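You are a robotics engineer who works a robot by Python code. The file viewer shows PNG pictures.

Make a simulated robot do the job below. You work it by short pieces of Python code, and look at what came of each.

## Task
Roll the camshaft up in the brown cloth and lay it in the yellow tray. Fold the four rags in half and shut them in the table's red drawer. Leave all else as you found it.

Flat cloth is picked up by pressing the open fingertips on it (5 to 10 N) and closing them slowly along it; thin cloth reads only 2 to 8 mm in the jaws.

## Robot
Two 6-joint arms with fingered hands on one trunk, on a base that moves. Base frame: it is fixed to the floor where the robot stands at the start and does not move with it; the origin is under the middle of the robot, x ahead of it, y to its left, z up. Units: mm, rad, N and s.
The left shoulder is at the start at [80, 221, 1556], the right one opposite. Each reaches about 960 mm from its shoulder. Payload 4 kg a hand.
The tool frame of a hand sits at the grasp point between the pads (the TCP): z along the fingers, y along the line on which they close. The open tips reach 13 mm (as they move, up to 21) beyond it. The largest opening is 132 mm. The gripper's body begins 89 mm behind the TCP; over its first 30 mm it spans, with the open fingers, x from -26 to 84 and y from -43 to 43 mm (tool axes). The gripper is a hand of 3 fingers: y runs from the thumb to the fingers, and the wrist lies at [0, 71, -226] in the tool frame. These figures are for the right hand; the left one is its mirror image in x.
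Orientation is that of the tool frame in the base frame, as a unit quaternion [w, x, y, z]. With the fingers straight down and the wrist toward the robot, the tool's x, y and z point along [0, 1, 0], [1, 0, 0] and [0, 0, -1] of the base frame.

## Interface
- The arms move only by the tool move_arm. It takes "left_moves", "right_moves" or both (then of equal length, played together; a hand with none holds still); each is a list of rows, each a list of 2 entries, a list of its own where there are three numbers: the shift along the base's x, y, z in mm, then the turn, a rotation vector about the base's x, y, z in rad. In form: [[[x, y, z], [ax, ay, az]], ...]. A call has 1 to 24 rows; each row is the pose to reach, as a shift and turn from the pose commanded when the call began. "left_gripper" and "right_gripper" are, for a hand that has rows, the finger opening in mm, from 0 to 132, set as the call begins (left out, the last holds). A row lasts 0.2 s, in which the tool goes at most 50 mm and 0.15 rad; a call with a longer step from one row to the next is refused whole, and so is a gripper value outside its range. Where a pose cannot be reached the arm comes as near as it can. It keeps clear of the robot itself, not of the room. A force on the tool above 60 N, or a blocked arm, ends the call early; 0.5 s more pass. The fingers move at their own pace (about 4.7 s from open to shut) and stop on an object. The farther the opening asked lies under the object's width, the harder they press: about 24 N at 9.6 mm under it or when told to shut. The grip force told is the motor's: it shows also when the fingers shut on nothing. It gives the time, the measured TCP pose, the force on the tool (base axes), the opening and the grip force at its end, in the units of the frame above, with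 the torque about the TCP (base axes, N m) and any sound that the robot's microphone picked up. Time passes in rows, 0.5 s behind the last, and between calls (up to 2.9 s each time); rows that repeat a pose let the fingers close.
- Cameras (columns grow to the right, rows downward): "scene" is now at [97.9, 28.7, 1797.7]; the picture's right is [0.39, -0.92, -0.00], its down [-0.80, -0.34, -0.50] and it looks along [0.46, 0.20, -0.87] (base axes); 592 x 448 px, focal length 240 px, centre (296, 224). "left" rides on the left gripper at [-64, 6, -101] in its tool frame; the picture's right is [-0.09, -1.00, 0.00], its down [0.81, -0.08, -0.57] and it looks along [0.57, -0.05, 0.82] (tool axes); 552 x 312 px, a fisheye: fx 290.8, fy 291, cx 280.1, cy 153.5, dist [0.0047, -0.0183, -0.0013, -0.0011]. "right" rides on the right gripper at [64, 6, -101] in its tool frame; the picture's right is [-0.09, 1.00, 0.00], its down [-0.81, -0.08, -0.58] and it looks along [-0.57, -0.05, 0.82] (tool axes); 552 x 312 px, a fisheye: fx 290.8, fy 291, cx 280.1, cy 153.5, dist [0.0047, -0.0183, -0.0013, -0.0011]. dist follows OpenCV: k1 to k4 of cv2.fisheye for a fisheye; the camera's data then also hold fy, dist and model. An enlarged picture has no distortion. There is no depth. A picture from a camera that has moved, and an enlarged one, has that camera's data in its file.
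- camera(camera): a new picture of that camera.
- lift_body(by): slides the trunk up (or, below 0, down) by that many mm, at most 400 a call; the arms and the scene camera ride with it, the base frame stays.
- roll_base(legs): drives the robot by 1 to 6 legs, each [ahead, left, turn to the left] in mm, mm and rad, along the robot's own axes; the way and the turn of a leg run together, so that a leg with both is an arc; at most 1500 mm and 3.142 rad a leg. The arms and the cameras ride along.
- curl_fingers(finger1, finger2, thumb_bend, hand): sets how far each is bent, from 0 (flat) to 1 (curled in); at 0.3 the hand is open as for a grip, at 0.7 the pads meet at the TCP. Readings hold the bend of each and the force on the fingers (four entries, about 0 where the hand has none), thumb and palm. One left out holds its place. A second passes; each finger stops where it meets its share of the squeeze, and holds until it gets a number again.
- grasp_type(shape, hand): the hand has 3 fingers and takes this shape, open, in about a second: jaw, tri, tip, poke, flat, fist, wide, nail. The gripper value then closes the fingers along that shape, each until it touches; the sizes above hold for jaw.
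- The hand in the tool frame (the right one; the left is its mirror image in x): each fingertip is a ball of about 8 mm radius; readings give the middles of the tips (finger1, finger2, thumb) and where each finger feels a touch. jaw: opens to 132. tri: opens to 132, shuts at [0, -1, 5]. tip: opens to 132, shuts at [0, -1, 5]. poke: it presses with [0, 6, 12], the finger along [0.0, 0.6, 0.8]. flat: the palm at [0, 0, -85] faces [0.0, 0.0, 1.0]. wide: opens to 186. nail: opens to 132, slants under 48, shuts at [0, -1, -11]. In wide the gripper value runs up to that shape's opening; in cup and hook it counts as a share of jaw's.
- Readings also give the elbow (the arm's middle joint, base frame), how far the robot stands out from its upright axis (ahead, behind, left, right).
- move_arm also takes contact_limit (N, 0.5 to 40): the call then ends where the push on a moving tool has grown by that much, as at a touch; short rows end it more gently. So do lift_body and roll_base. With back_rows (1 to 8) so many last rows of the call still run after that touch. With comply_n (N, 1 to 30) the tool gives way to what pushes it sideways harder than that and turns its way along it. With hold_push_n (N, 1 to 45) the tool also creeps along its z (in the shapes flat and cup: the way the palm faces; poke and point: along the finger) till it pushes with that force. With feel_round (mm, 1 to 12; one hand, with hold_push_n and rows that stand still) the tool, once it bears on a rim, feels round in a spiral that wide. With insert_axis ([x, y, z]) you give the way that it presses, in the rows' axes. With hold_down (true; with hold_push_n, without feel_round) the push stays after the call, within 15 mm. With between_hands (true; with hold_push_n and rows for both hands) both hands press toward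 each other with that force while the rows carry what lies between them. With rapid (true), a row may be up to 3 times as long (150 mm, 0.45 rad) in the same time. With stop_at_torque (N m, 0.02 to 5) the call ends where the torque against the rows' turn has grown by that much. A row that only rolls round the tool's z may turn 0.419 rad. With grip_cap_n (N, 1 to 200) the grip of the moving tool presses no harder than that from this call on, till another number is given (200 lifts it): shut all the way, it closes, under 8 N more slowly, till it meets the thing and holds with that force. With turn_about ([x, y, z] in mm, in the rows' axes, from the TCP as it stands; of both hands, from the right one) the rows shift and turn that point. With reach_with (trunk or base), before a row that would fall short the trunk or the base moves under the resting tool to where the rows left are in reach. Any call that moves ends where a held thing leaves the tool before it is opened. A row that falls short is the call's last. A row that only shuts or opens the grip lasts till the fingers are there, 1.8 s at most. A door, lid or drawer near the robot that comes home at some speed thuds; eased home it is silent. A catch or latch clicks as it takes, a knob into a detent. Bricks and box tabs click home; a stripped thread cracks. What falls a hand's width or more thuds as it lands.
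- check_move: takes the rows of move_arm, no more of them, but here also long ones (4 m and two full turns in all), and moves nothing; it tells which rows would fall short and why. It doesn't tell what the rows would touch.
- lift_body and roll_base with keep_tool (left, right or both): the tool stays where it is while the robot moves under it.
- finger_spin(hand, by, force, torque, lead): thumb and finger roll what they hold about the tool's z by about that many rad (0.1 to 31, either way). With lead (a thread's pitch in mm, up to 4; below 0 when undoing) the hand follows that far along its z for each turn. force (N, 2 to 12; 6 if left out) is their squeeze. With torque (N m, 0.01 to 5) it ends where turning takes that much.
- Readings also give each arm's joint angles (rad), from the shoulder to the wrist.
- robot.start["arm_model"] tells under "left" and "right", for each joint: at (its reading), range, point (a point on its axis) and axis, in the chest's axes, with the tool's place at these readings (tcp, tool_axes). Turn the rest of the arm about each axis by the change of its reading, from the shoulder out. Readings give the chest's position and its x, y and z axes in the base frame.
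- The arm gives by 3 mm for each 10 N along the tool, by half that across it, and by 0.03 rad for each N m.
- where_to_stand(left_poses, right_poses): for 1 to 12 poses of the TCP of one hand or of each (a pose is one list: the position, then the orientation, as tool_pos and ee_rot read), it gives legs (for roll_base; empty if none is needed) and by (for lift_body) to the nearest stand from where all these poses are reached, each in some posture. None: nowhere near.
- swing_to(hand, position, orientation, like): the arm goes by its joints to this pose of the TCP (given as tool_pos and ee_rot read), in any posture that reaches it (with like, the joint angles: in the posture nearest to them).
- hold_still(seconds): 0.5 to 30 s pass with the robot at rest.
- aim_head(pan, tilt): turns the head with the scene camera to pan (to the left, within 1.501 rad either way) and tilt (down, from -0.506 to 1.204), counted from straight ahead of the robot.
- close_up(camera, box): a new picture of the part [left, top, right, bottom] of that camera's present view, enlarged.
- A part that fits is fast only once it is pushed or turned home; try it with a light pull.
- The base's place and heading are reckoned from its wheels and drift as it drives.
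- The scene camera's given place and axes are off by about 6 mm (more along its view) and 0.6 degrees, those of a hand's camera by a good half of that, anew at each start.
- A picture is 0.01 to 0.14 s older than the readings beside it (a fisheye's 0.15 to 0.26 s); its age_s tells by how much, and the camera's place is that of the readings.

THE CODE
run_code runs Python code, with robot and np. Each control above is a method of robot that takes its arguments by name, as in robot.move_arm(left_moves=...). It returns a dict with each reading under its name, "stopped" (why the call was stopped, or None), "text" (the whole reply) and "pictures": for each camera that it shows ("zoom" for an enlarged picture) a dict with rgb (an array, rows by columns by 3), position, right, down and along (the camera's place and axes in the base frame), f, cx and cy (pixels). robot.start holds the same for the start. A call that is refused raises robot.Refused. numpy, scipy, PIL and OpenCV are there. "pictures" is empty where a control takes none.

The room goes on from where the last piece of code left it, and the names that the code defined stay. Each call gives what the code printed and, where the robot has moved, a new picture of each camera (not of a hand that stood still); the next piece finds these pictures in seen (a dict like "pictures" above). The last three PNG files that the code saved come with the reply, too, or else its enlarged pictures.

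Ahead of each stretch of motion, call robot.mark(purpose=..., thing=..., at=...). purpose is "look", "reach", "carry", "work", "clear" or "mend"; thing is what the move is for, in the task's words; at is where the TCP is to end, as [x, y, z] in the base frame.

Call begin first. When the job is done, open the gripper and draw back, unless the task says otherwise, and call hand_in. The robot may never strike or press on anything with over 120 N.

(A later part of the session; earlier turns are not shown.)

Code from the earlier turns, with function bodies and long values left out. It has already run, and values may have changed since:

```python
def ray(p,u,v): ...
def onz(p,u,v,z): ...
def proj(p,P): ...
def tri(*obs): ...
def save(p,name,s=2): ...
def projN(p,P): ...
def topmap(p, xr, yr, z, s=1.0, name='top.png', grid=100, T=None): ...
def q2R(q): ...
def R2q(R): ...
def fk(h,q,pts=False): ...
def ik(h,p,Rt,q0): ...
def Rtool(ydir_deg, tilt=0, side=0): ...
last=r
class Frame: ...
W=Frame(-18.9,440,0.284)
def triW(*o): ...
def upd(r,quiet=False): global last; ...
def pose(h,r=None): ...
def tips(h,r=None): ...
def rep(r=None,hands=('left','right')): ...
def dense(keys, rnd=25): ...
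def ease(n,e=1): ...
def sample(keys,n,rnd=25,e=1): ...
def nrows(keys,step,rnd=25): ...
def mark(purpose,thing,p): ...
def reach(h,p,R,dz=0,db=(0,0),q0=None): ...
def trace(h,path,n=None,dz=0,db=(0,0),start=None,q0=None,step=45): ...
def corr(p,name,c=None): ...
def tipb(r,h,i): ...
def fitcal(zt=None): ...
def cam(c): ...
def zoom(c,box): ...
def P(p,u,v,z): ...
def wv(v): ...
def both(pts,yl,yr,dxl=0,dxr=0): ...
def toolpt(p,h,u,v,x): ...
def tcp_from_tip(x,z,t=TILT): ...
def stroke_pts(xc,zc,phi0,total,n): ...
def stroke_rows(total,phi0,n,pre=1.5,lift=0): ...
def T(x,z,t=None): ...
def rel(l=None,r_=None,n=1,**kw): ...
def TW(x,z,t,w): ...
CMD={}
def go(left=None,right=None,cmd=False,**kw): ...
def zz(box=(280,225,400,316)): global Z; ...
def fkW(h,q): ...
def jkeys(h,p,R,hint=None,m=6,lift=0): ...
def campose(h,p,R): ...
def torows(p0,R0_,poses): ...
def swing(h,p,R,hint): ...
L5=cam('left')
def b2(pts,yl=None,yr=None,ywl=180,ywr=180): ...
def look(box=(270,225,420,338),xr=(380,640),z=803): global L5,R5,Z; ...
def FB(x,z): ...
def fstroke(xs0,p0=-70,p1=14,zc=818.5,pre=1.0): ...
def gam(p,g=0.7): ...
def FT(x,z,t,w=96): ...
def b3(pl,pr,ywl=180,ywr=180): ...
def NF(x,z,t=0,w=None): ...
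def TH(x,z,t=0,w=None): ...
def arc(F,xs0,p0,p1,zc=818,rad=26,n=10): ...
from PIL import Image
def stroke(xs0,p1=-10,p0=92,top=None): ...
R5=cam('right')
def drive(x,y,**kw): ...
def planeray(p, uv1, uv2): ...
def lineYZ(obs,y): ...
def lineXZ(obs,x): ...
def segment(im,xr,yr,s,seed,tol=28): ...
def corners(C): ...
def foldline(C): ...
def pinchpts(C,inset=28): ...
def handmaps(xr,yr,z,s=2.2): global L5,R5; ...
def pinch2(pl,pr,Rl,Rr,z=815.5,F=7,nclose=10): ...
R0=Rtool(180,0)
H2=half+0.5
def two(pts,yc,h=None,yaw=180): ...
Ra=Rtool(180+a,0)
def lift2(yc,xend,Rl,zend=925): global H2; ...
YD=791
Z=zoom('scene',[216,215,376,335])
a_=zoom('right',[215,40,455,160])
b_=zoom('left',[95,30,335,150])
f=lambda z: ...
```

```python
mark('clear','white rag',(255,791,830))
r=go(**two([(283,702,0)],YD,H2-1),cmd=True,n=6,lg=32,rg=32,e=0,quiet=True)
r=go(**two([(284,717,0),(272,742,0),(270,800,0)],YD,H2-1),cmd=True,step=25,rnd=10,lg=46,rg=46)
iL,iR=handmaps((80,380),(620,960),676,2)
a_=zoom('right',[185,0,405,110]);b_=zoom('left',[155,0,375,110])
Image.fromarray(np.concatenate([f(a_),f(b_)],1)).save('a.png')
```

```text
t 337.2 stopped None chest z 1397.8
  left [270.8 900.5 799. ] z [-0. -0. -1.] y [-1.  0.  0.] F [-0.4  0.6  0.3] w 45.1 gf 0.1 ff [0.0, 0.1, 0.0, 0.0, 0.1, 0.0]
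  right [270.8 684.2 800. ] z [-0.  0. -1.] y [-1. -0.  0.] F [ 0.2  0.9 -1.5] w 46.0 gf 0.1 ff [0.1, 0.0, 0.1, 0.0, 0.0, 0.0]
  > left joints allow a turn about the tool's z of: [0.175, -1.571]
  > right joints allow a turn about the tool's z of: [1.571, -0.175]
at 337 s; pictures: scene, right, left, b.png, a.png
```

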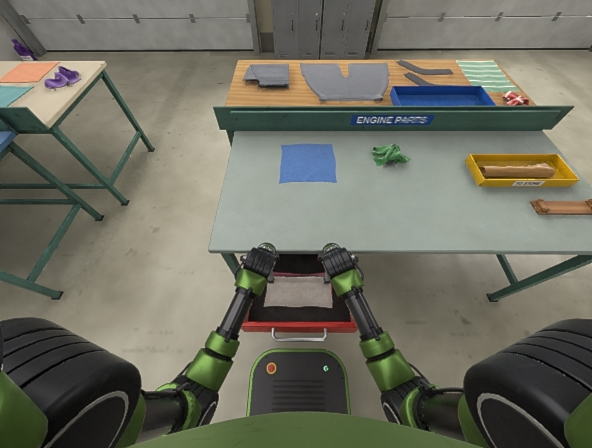

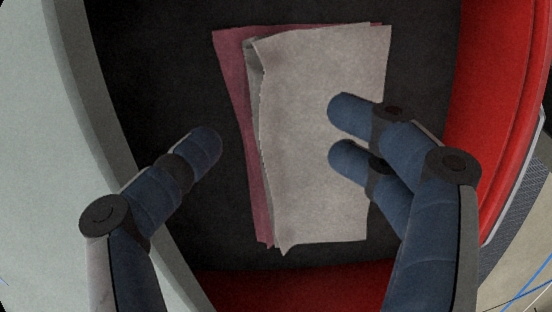

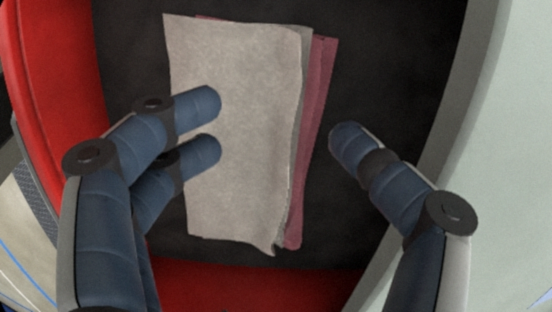

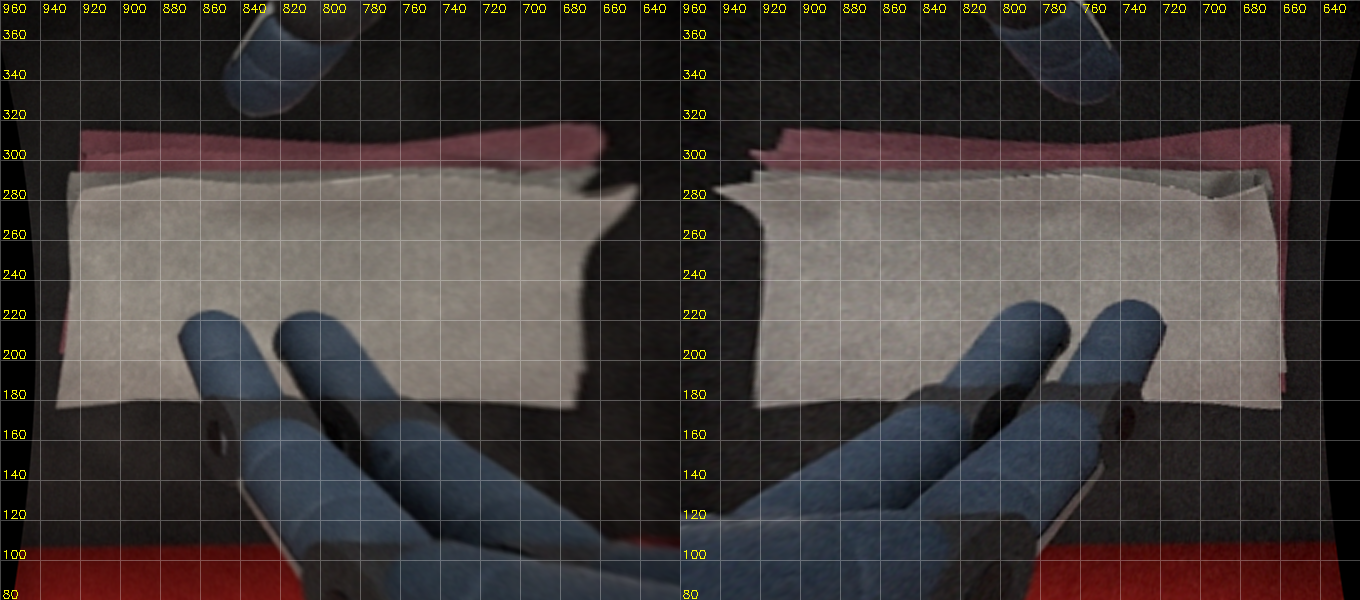

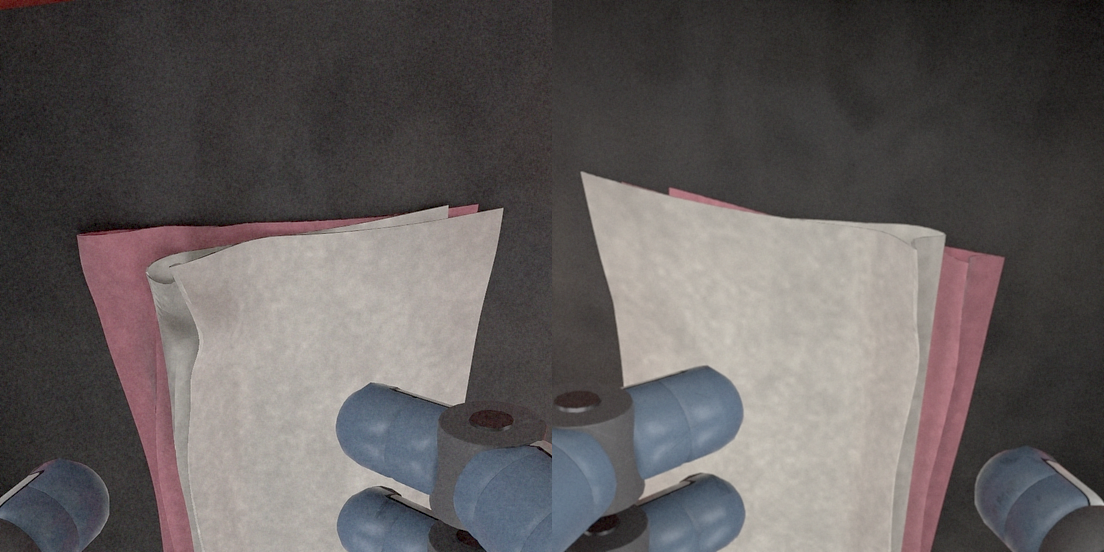

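```python
WO=46
def smooth(xr_,zs,yc,h0=64,h1=122):
    # xr_: x of the standing crease, zs: z of the stack's top
    K=[(TH(xr_-26,zs+40,6),h0+10),(TH(xr_-20,zs+26,6),h0),(TH(xr_+2,zs+19,6),h0),(TH(xr_+16,zs+11,6),h0+3),(TH(xr_+16,zs+11,6),h1)]
    return dict(left=[((x,yc+h,z),Rtool(180,t)) for (x,z,t),h in K],right=[((x,yc-h,z),Rtool(180,t)) for (x,z,t),h in K])
mark('work','white rag',(272,791,692))
k=smooth(284,677,794)
print([np.round(p) for p,_ in k['left']])
r=go(left=k['left'][:1],right=k['right'][:1],cmd=True,step=35,quiet=True)
r=go(left=k['left'][1:],right=k['right'][1:],cmd=True,step=12,rnd=6)
iL,iR=handmaps((80,380),(620,960),676,2)
```

```text
[array([227., 868., 724.]), array([233., 858., 710.]), array([255., 858., 703.]), array([269., 861., 695.]), array([269., 916., 695.])]
t 341.3 stopped None chest z 1397.8
  left [269.2 917.2 694.3] z [-0.1  -0.   -0.99] y [-0.99  0.    0.1 ] F [-0.5  0.5  0.7] w 45.1 gf 0.1 ff [0.1, 0.1, 0.0, 0.1, 0.1, 0.0]
  right [269.4 673.7 694.6] z [-0.11 -0.   -0.99] y [-0.99 -0.    0.11] F [-0.3  0.5 -0.3] w 46.0 gf 0.1 ff [0.0, 0.0, 0.0, 0.1, 0.0, 0.0]
  > left joints allow a turn about the tool's z of: [0.0, -2.443]
  > right joints allow a turn about the tool's z of: [2.269, -0.175]
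at 341 s; pictures: scene, right, left, b.png
```

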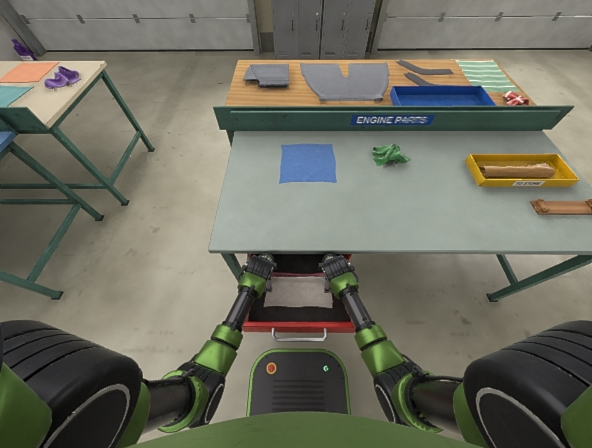

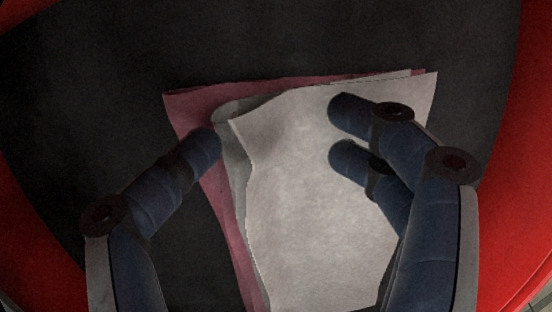

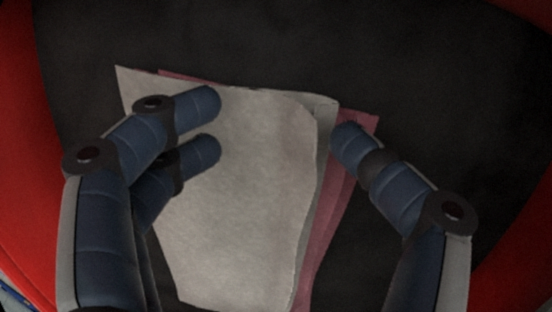

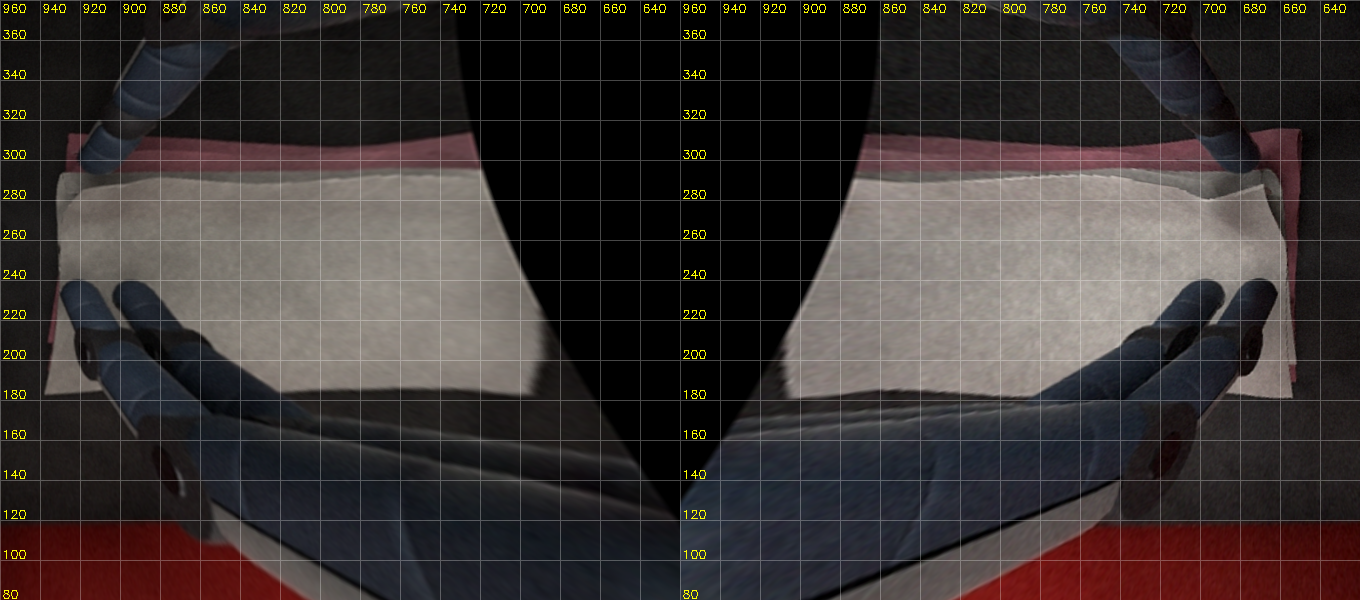

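```python
for n,(p1,u1),(p2,u2) in [('white NL',(b_,(29,172)),(L5,(115,65))),('white NR',(a_,(503,208)),(R5,(438,72))),('pink FL',(b_,(453,257)),(L5,(378,115))),('pink FR',(a_,(78,235)),(R5,(162,93))),('white crease R',(a_,(171,266)),(R5,(229,121))),('white low R',(a_,(448,205)),(R5,(412,69))),('white fold L',(b_,(392,234)),(L5,(338,102)))]:
    print(n,*[np.round(v,1) for v in triW((p1,*u1),(p2,*u2))])
print(tips('left'),tips('right'))
a2=zoom('right',[150,60,330,180]);b2_=zoom('left',[230,60,410,180])
Image.fromarray(np.concatenate([f(a2),f(b2_)],1)).save('a.png')
```

```text
white NL [168.1 929.6 655.9] [0.9 0.9]
white NR [168.1 662.2 658.5] [1.1 1.1]
pink FL [321.7 913.8 648.5] [0.1 0.1]
pink FR [323.5 659.2 651.6] [1. 1.]
white crease R [286.8 667.2 680. ] [0.2 0.2]
white low R [188.3 659.1 660.6] [1.2 1.2]
white fold L [296.4 921.  656.3] [0. 0.]
[[237.12  929.748 692.299]
 [237.315 905.353 693.571]
 [300.7   916.852 687.065]] [[237.47  660.616 693.212]
 [238.124 686.118 692.524]
 [300.49  672.904 686.623]]
at 341 s; pictures: a.png
```

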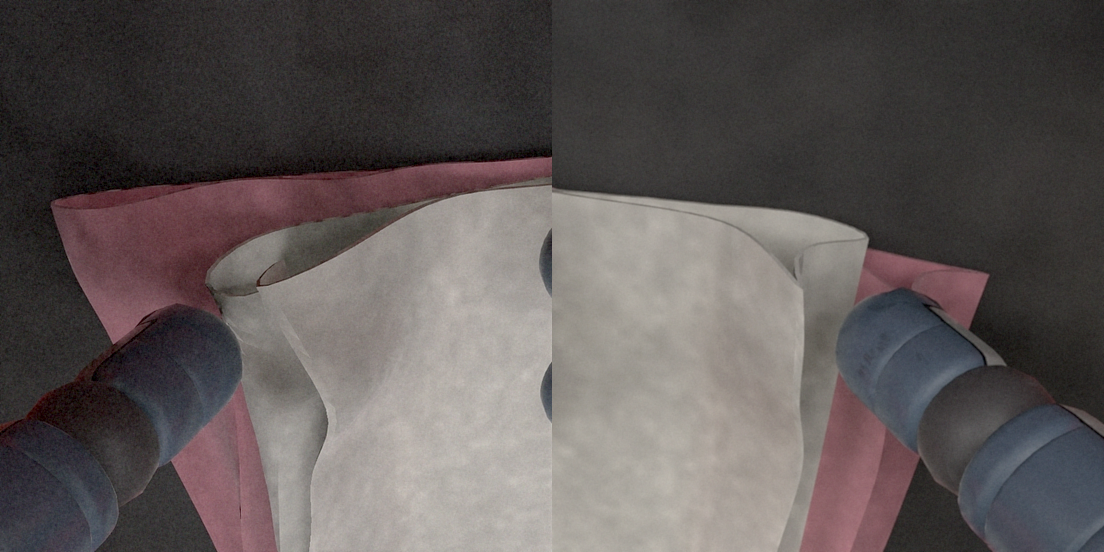

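```python
mark('reach','blue rag',(832,757,815))
r=go(**two([(262,740,3),(258,850,0),(262,970,0)],790,109),cmd=True,step=42,rnd=30,quiet=True)
ZP=zoom('scene',[265,130,350,195])
xr,yr=(660,1020),(580,940)
im=topmap(ZP,xr,yr,801,2.4,'a.png',T=W.b,grid=20)
C,A=segment(im,xr,yr,2.4,(840,755),20);K=corners(C);print({k:np.round(v,1) for k,v in K.items()},A**.5)
pl,pr,a=pinchpts(C);print(pl,pr,a)
ch=W.w(last['chest position'])
for cx in (30,45,60):
  for cz in (1330,1310,1290):
    db=(cx-ch[0],757-ch[1])
    print(cx,cz,reach('left',(pl[0]-10,pl[1],813),Rtool(180+a+2),cz-ch[2],db),reach('right',(pr[0]-10,pr[1],813),Rtool(180+a-2),cz-ch[2],db))
```

```text
{'NL': array([700.8, 890.4]), 'NR': array([708.8, 620. ]), 'FL': array([974.6, 894.6]), 'FR': array([981.2, 624.2])} 270.026844087357
corner angle 1.5 fit [4.9 0.8] edges 132.7 -142.0
[841.646 862.006] [846.116 643.411] 1.17159297245288
30 1330 (array([-0.19,  1.06,  0.21, -0.27, -0.59, -2.73]), np.float64(6.5)) (array([-0.15,  1.05,  0.21, -0.21, -0.58, -2.83]), np.float64(4.3))
30 1310 (array([-0.19,  1.06,  0.26, -0.25, -0.65, -2.76]), np.float64(0.0)) (array([-0.15,  1.  ,  0.39, -0.18, -0.7 , -2.87]), np.float64(0.0))
30 1290 (array([-0.19,  0.97,  0.5 , -0.21, -0.8 , -2.81]), np.float64(0.0)) (array([-0.15,  0.95,  0.55, -0.16, -0.81, -2.9 ]), np.float64(0.0))
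45 1330 (array([-0.2 ,  0.93,  0.47, -0.23, -0.73, -2.78]), np.float64(0.0)) (array([-0.16,  0.9 ,  0.52, -0.17, -0.74, -2.87]), np.float64(0.0))
45 1310 (array([-0.2 ,  0.89,  0.6 , -0.21, -0.82, -2.81]), np.float64(0.0)) (array([-0.16,  0.87,  0.64, -0.16, -0.83, -2.89]), np.float64(0.0))
45 1290 (array([-0.2 ,  0.87,  0.7 , -0.2 , -0.89, -2.83]), np.float64(0.0)) (array([-0.16,  0.85,  0.73, -0.15, -0.9 , -2.91]), np.float64(0.0))
60 1330 (array([-0.2 ,  0.82,  0.68, -0.21, -0.82, -2.81]), np.float64(0.0)) (array([-0.16,  0.8 ,  0.71, -0.16, -0.83, -2.89]), np.float64(0.0))
60 1310 (array([-0.2 ,  0.8 ,  0.77, -0.2 , -0.9 , -2.83]), np.float64(0.0)) (array([-0.16,  0.79,  0.79, -0.15, -0.9 , -2.9 ]), np.float64(0.0))
60 1290 (array([-0.2 ,  0.8 ,  0.84, -0.19, -0.96, -2.84]), np.float64(0.0)) (array([-0.16,  0.78,  0.86, -0.15, -0.96, -2.91]), np.float64(0.0))
at 343 s; pictures: scene, right, left, a.png
```

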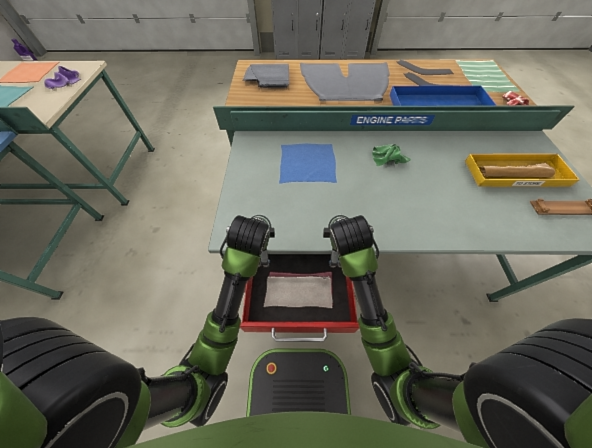

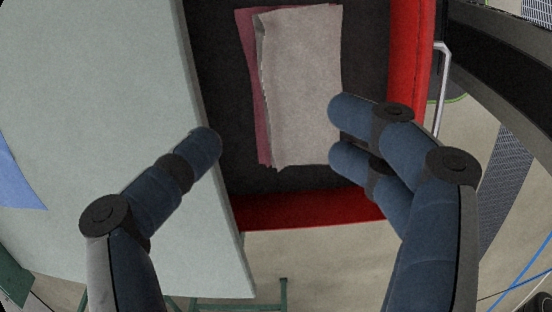

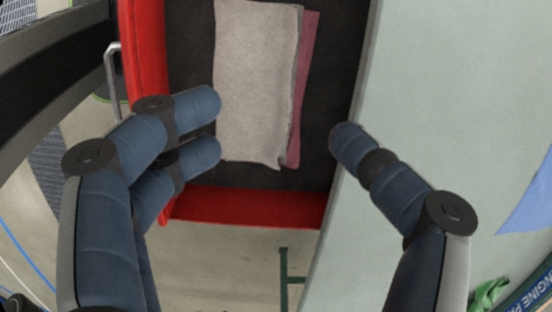

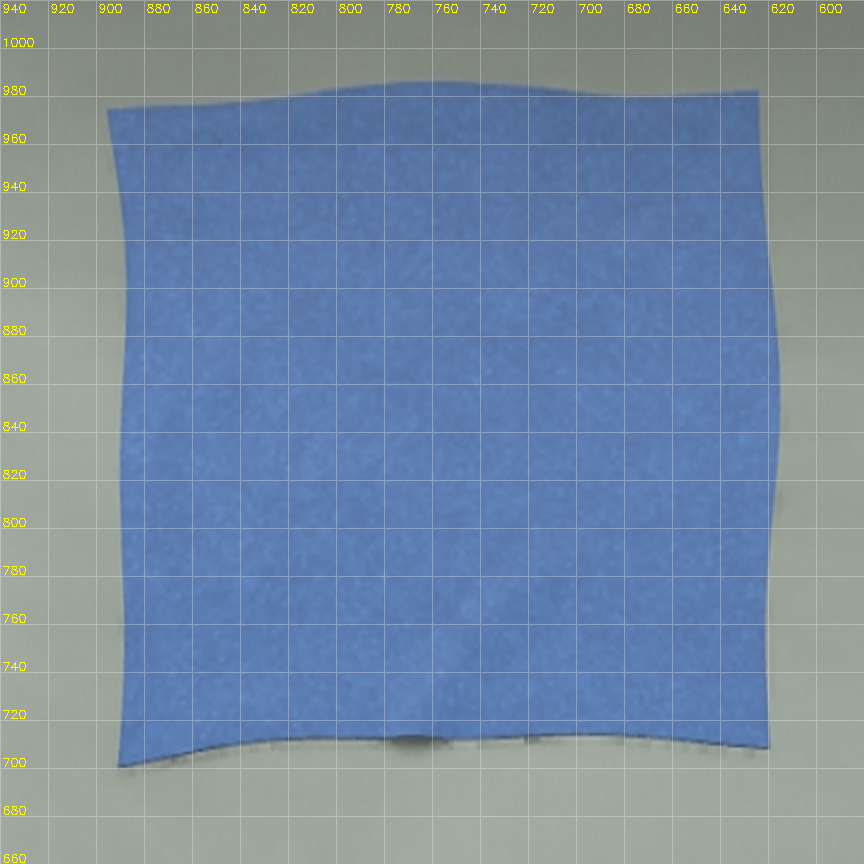

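```python
drive(48,754)
ZP=zoom('scene',[245,140,350,220])
im=topmap(ZP,xr,yr,801,2.4,'a.png',T=W.b,grid=20)
C,A=segment(im,xr,yr,2.4,(840,755),20);K=corners(C);print({k:np.round(v,1) for k,v in K.items()},A**.5)
pl,pr,a=pinchpts(C);print(pl,pr,a)
b=zoom('right',[380,0,552,172]);Image.fromarray((255*(b['rgb']/255.)**0.6).astype('uint8')).save('b.png')
```

```text
t 346.0 stopped None chest z 1397.8
  left [480.4 866.3 969.7] z [ 0. -0. -1.] y [-1.  0. -0.] F [0.1 1.  0.5] w 45.1 gf 0.1 ff [0.0, 0.0, 0.0, 0.0, 0.0, 0.0]
  right [480.  648.4 970.1] z [ 0.  0. -1.] y [-1.  0. -0.] F [-0.1  0.1 -0.2] w 46.0 gf 0.0 ff [0.0, 0.0, 0.0, 0.0, 0.1, 0.1]
chest [  47.4  754.1 1397.8] hd 0.003
{'NL': array([715.8, 887.9]), 'NR': array([716.7, 627.5]), 'FL': array([974.6, 894.6]), 'FR': array([982.5, 624.2])} 268.1143969672481
corner angle 0.9 fit [1.2 0.6] edges 130.6 -143.5
[846.554 861.171] [849.568 643.081] 0.7916808850091841
at 346 s; pictures: scene, right, left, a.png, b.png
```

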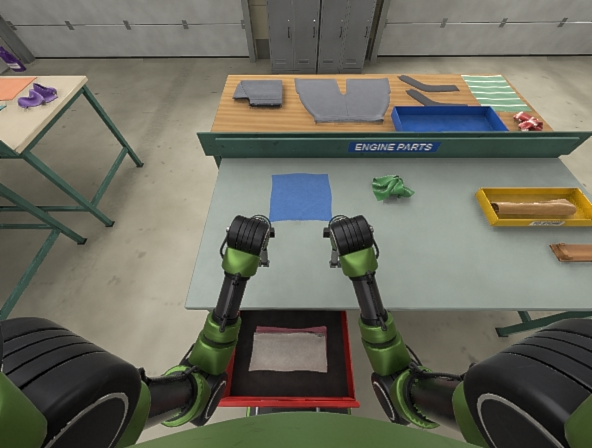

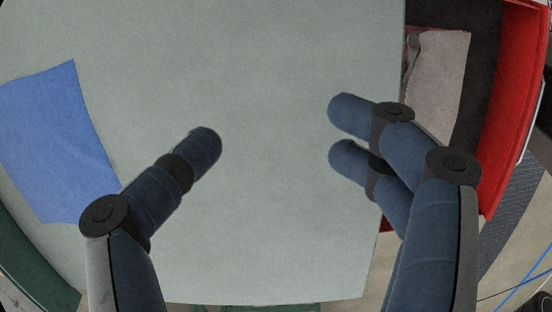

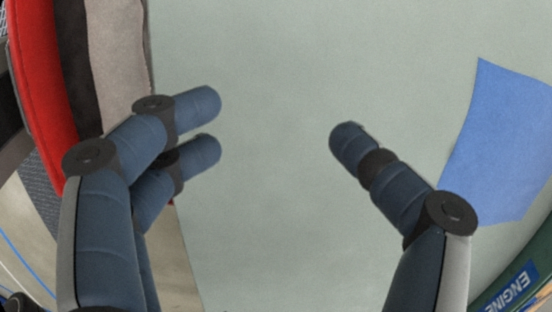

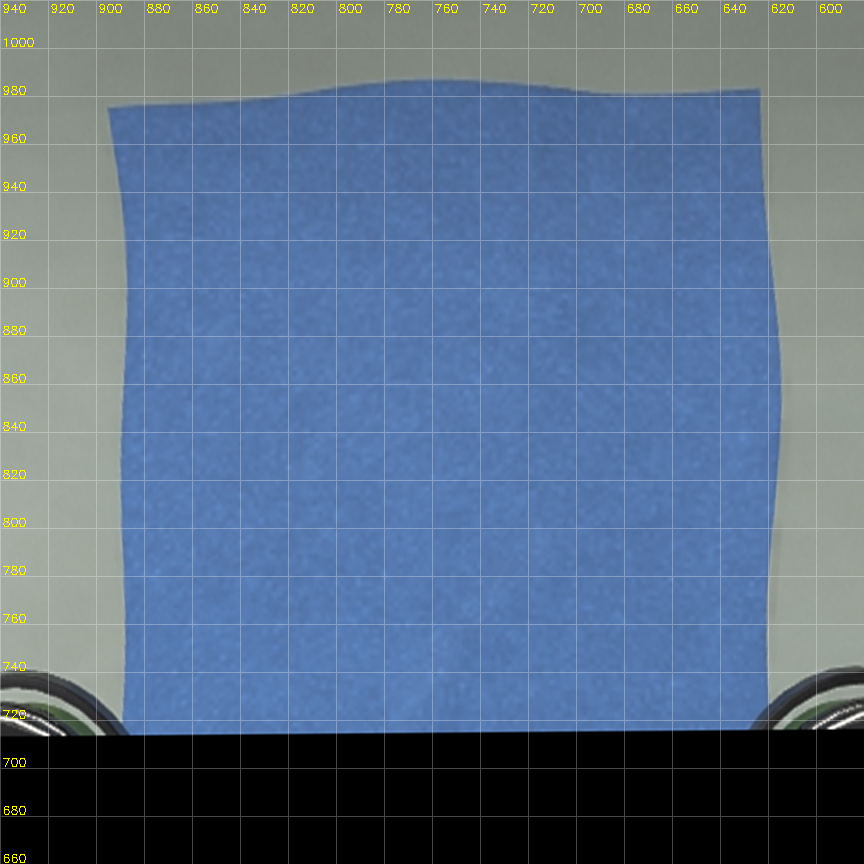

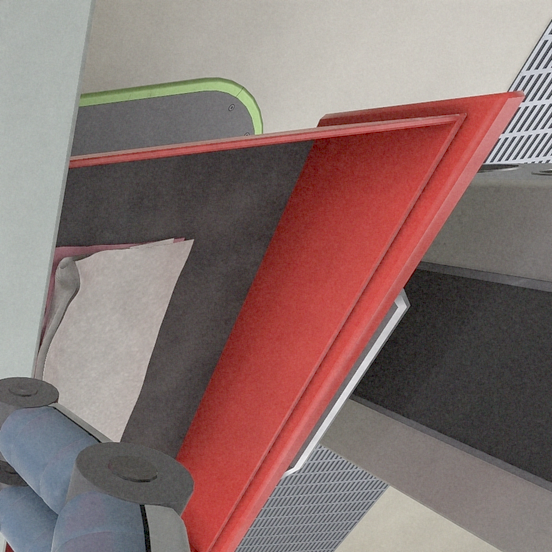

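```python
pl=np.array([829,862.]);pr=np.array([834.5,644.]);a=1.3;Rl_=Rtool(180+a+1.5);Rr_=Rtool(180+a-1.5)
r=go(left=[((820,pl[1],950),Rl_)],right=[((825,pr[1],950),Rr_)],cmd=True,lg=44,rg=44,quiet=True)
upd(robot.lift_body(by=-90))
for k in ('left','right'): CMD[k]=pose(k)
iL,iR=handmaps((660,1020),(590,930),801,2)
```

```text
t 350.1 stopped None chest z 1307.7
  left [821.3 861.5 860.4] z [-0.  0. -1.] y [-1.   -0.05  0.  ] F [0.2 0.3 0.5] w 43.6 gf 0.1 ff [0.0, 0.0, 0.1, 0.1, 0.0, 0.1]
  right [826.5 644.1 860.5] z [ 0.  0. -1.] y [-1.  0. -0.] F [-0.   0.3  0.5] w 44.2 gf 0.0 ff [0.0, 0.1, 0.1, 0.0, 0.1, 0.1]
at 350 s; pictures: scene, right, left, b.png
```

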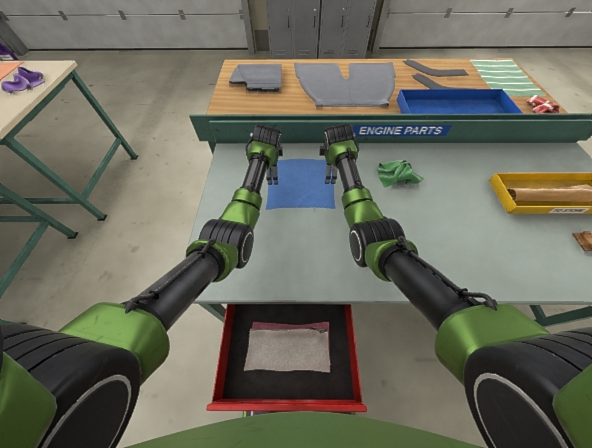

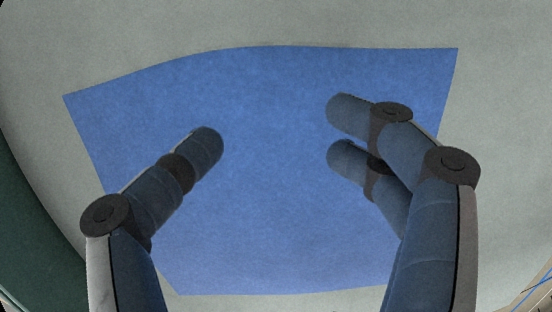

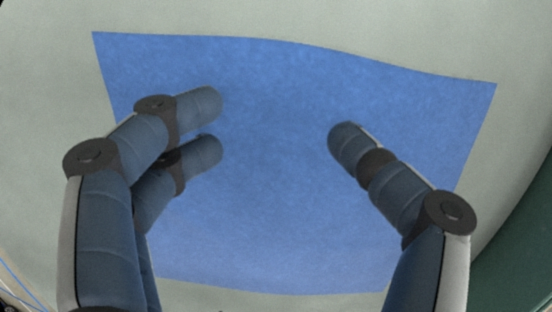

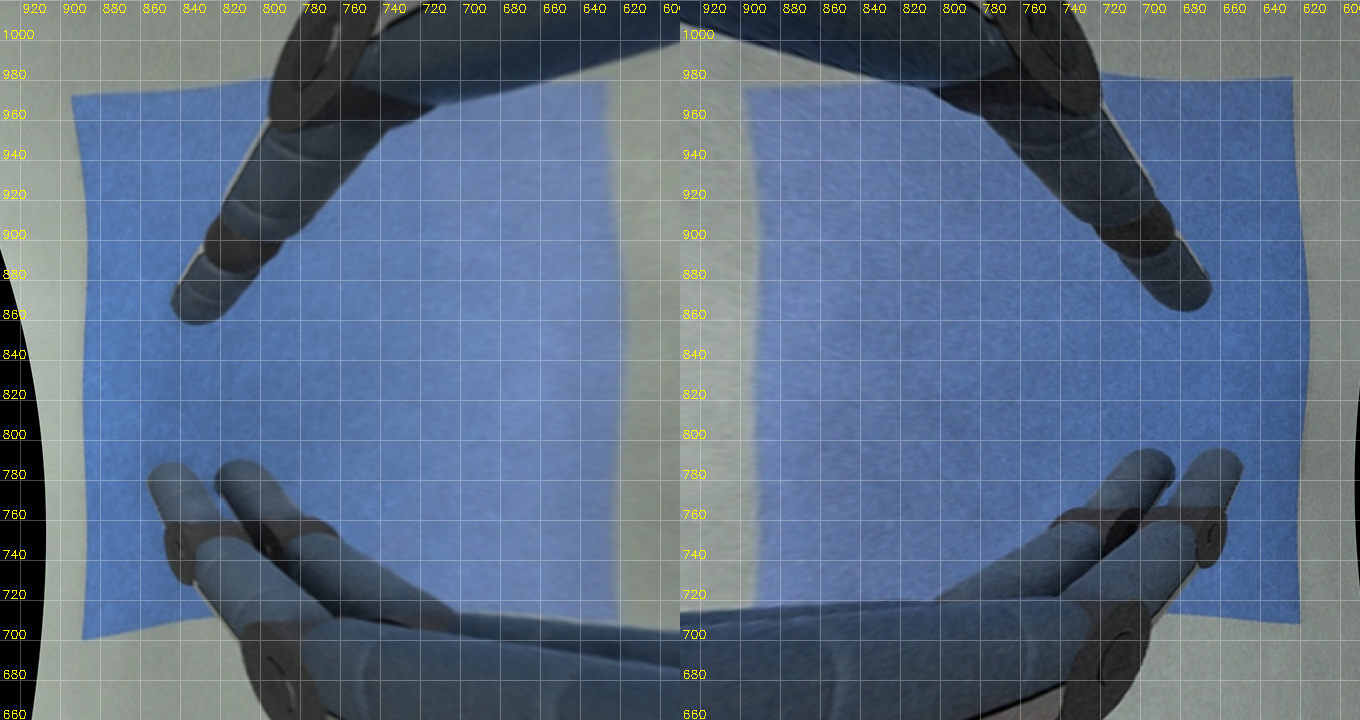

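```python
pl=np.array([828,861.]);pr=np.array([834.5,644.])
mark('work','blue rag',(831,753,815))
r=pinch2(pl,pr,Rl_,Rr_,nclose=8)
iL,iR=handmaps((660,1020),(590,930),801,2)
```

```text
t 353.1 stopped None chest z 1307.8
  left [827.8 861.1 815. ] z [-0.  0. -1.] y [-1.   -0.05  0.  ] F [-1.   0.4  5.8] w 44.0 gf 0.0 ff [0.1, 0.0, 0.0, 0.0, 0.0, 0.0]
  right [833.9 643.8 814.8] z [ 0.   -0.01 -1.  ] y [-1.    0.01 -0.  ] F [ 0.3 -0.1  5.7] w 44.2 gf 0.0 ff [0.0, 0.0, 0.0, 0.1, 0.0, 0.1]
  > left joints allow a turn about the tool's z of: [0.0, -0.698]
  > right joints allow a turn about the tool's z of: [0.698, 0.0]
t 357.2 stopped None chest z 1307.8
  left [828.4 859.9 814.4] z [ 0. -0. -1.] y [-1.   -0.05 -0.  ] F [-0.8 -1.5  6.9] w 0.0 gf 23.8 ff [0.0, 0.0, 0.0, 0.1, 0.1, 0.0]
  right [833.7 645.3 814.8] z [ 0. -0. -1.] y [-1.    0.01 -0.  ] F [0.2 3.3 6.6] w 0.0 gf 24.8 ff [0.0, 0.0, 0.0, 0.0, 0.0, 0.1]
  > left joints allow a turn about the tool's z of: [0.0, -0.524]
  > right joints allow a turn about the tool's z of: [0.698, 0.0]
at 357 s; pictures: scene, right, left, b.png
```

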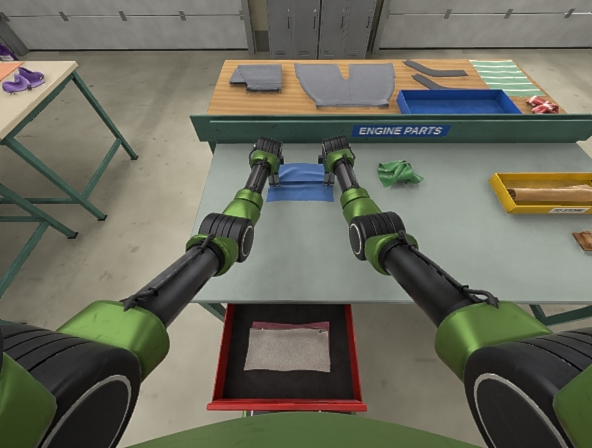

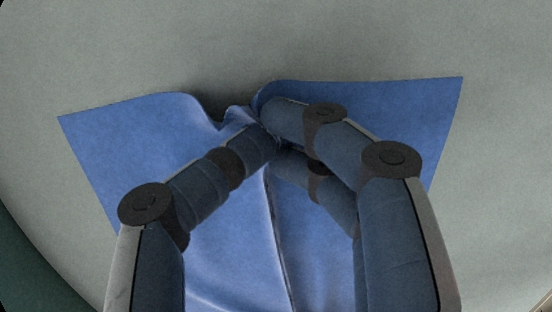

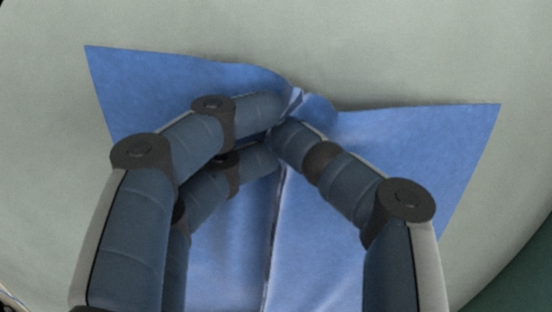

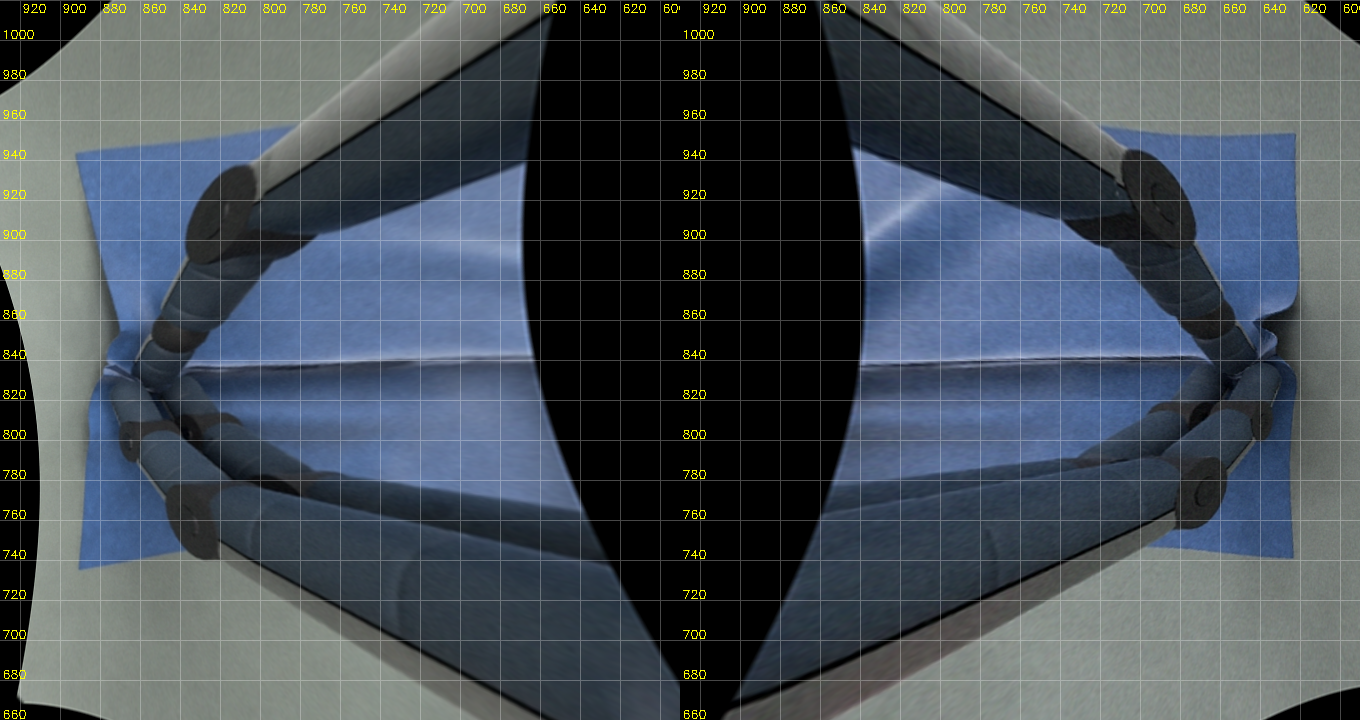

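```python
mark('carry','blue rag',(268,792,690))
pL,pR=pose('left')[0],pose('right')[0];H2=np.linalg.norm((pL-pR)[:2])/2+0.5;print(H2)
yc=754
L=[((pL[0],pL[1],860),Rl_),((pL[0]-8,pL[1]+0.5,950),Rl_),((730,yc+H2,965),Rtool(181)),((460,yc+H2,958),R0)]
Rr=[((pR[0],pR[1],860),Rr_),((pR[0]-8,pR[1]-0.5,950),Rr_),((730,yc-H2,965),Rtool(179)),((460,yc-H2,958),R0)]
go(left=L,right=Rr,cmd=True,step=32,rnd=30)
drive(-205,790)
Z=zoom('scene',[206,195,386,335]);Image.fromarray(Z['rgb']).save('a.png')
a_=cam('left');b_=cam('right')
topmap(Z,(40,400),(560,1020),767,2,'b.png',T=W.b,grid=20);
```

```text
107.82111861138982
t 361.2 stopped None chest z 1307.8
  left [458.6 862.1 954.9] z [-0.  0. -1.] y [-1.  0.  0.] F [-0.1 -3.1  0.4] w 0.0 gf 24.2 ff [0.0, 0.1, 0.0, 0.0, 0.1, 0.1]
  right [459.9 645.5 953.8] z [-0.  0. -1.] y [-1.  0.  0.] F [0.5 3.8 0.4] w 0.0 gf 23.8 ff [0.1, 0.0, 0.0, 0.0, 0.0, 0.0]
  > left joints allow a turn about the tool's z of: [0.0, -0.524]
  > right joints allow a turn about the tool's z of: [0.524, 0.0]
t 364.0 stopped None chest z 1307.7
  left [203.1 897.2 954.4] z [-0.01  0.   -1.  ] y [-1.   -0.    0.01] F [-0.1 -3.3  0.4] w 0.0 gf 24.3 ff [0.1, 0.0, 0.0, 0.1, 0.0, 0.0]
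  right [204.4 680.6 953. ] z [-0.  0. -1.] y [-1.  0.  0.] F [-0.1  4.1 -0.3] w 0.0 gf 24.0 ff [0.1, 0.0, 0.1, 0.1, 0.0, 0.0]
chest [-206.7  788.2 1307.7] hd 0.009
at 366 s; pictures: scene, right, left, a.png, b.png
```

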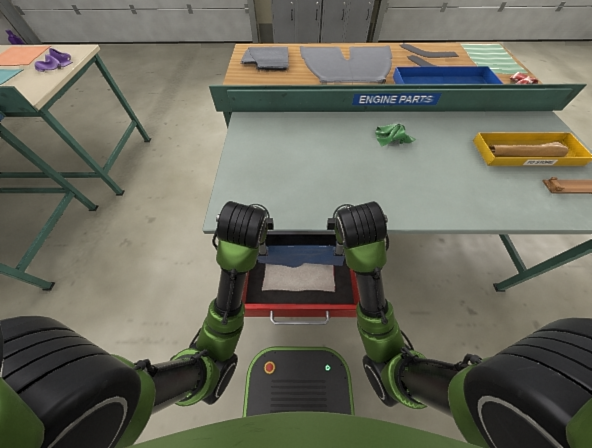

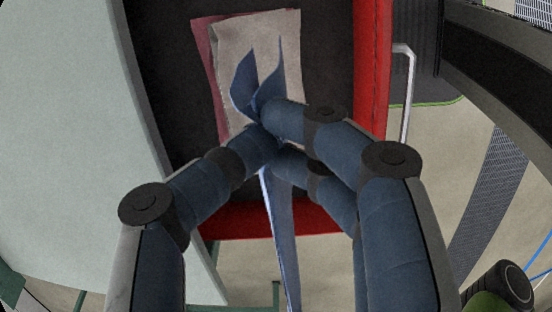

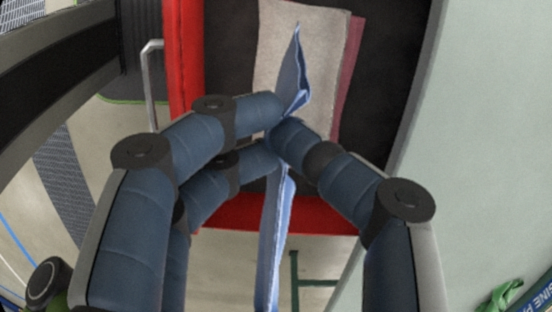

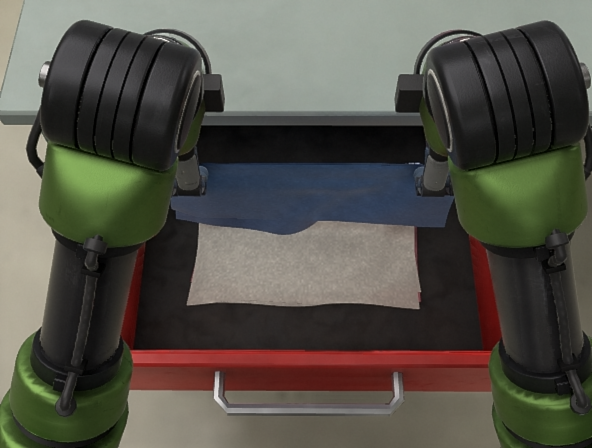

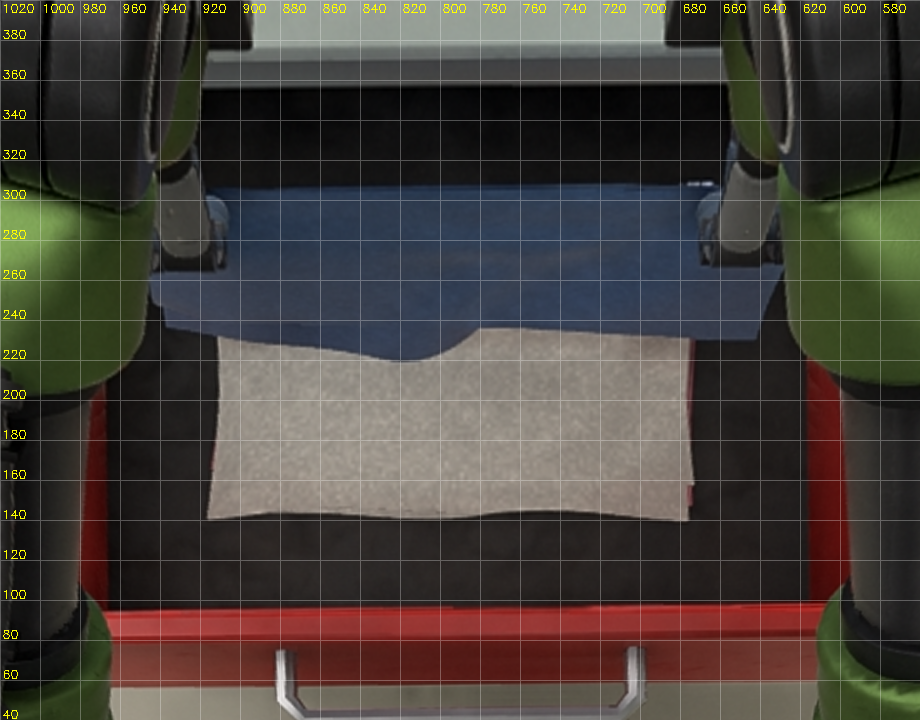

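```python
YD=792
r=go(**two([(165,895,0),(126,830,0)],YD),cmd=True,step=32,rnd=25,e=0.5,quiet=True)
r=go(**two([(122,786,0),(168,760,0),(238,703,0),(267,689,0)],YD),cmd=True,step=16,rnd=12)
Z=zoom('scene',[216,215,376,335]);Image.fromarray(Z['rgb']).save('a.png')
iL,iR=handmaps((80,380),(620,960),662,2)
```

```text
t 371.6 stopped None chest z 1307.8
  left [266.  899.9 689.4] z [ 0.  0. -1.] y [-1. -0. -0.] F [-0.5 -2.4  0.8] w 0.0 gf 23.6 ff [0.0, 0.1, 0.1, 0.0, 0.0, 0.0]
  right [266.2 684.6 689.6] z [-0.  0. -1.] y [-1.  0.  0.] F [0.3 2.1 0.6] w 0.0 gf 24.3 ff [0.1, 0.2, 0.1, 0.0, 0.0, 0.0]
  > left joints allow a turn about the tool's z of: [0.175, -1.745]
  > right joints allow a turn about the tool's z of: [1.745, -0.175]
at 372 s; pictures: scene, right, left, a.png, b.png
```

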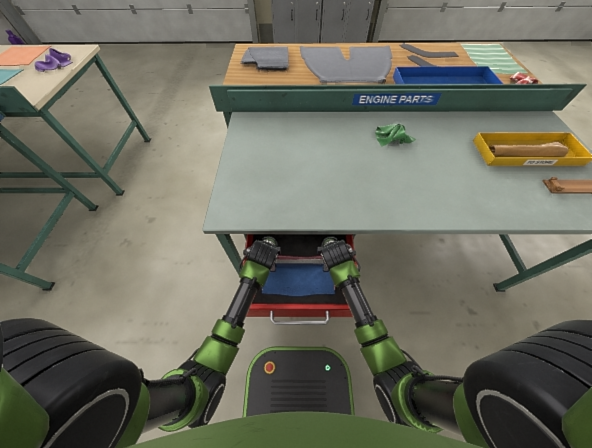

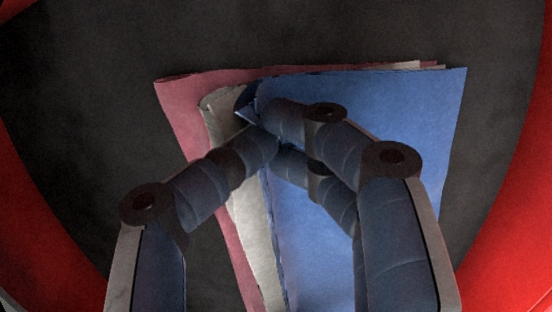

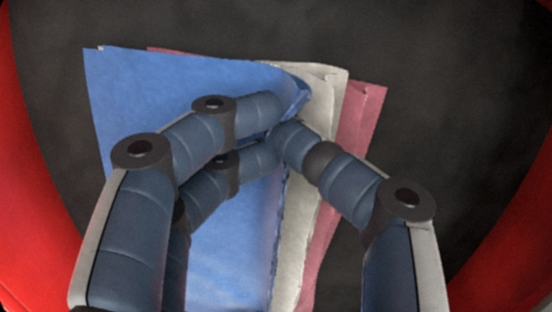

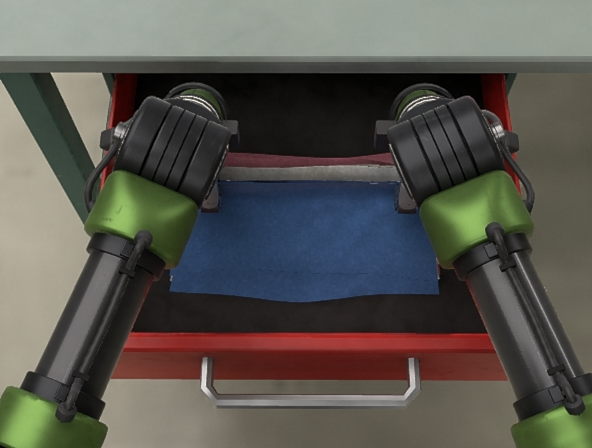

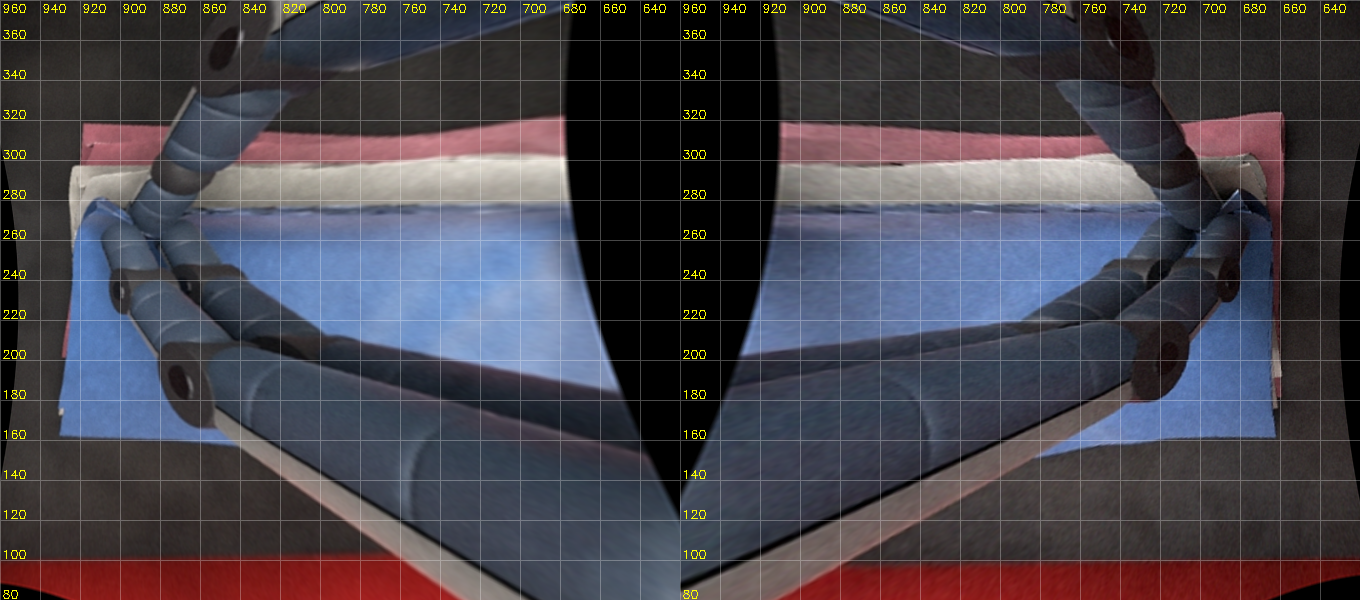

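```python
a_=zoom('right',[360,40,490,130]);b_=zoom('left',[60,20,190,110])
g=lambda z:(255*np.clip(z['rgb']/255.*1.3,0,1)**0.9).astype('uint8')
Image.fromarray(np.concatenate([g(a_),g(b_)],1)).save('a.png')
Z=zoom('scene',[250,255,345,305]);Image.fromarray((255*np.clip(Z['rgb']/255.*2,0,1)).astype('uint8')).save('b.png')
```

```text
at 372 s; pictures: a.png, b.png
```

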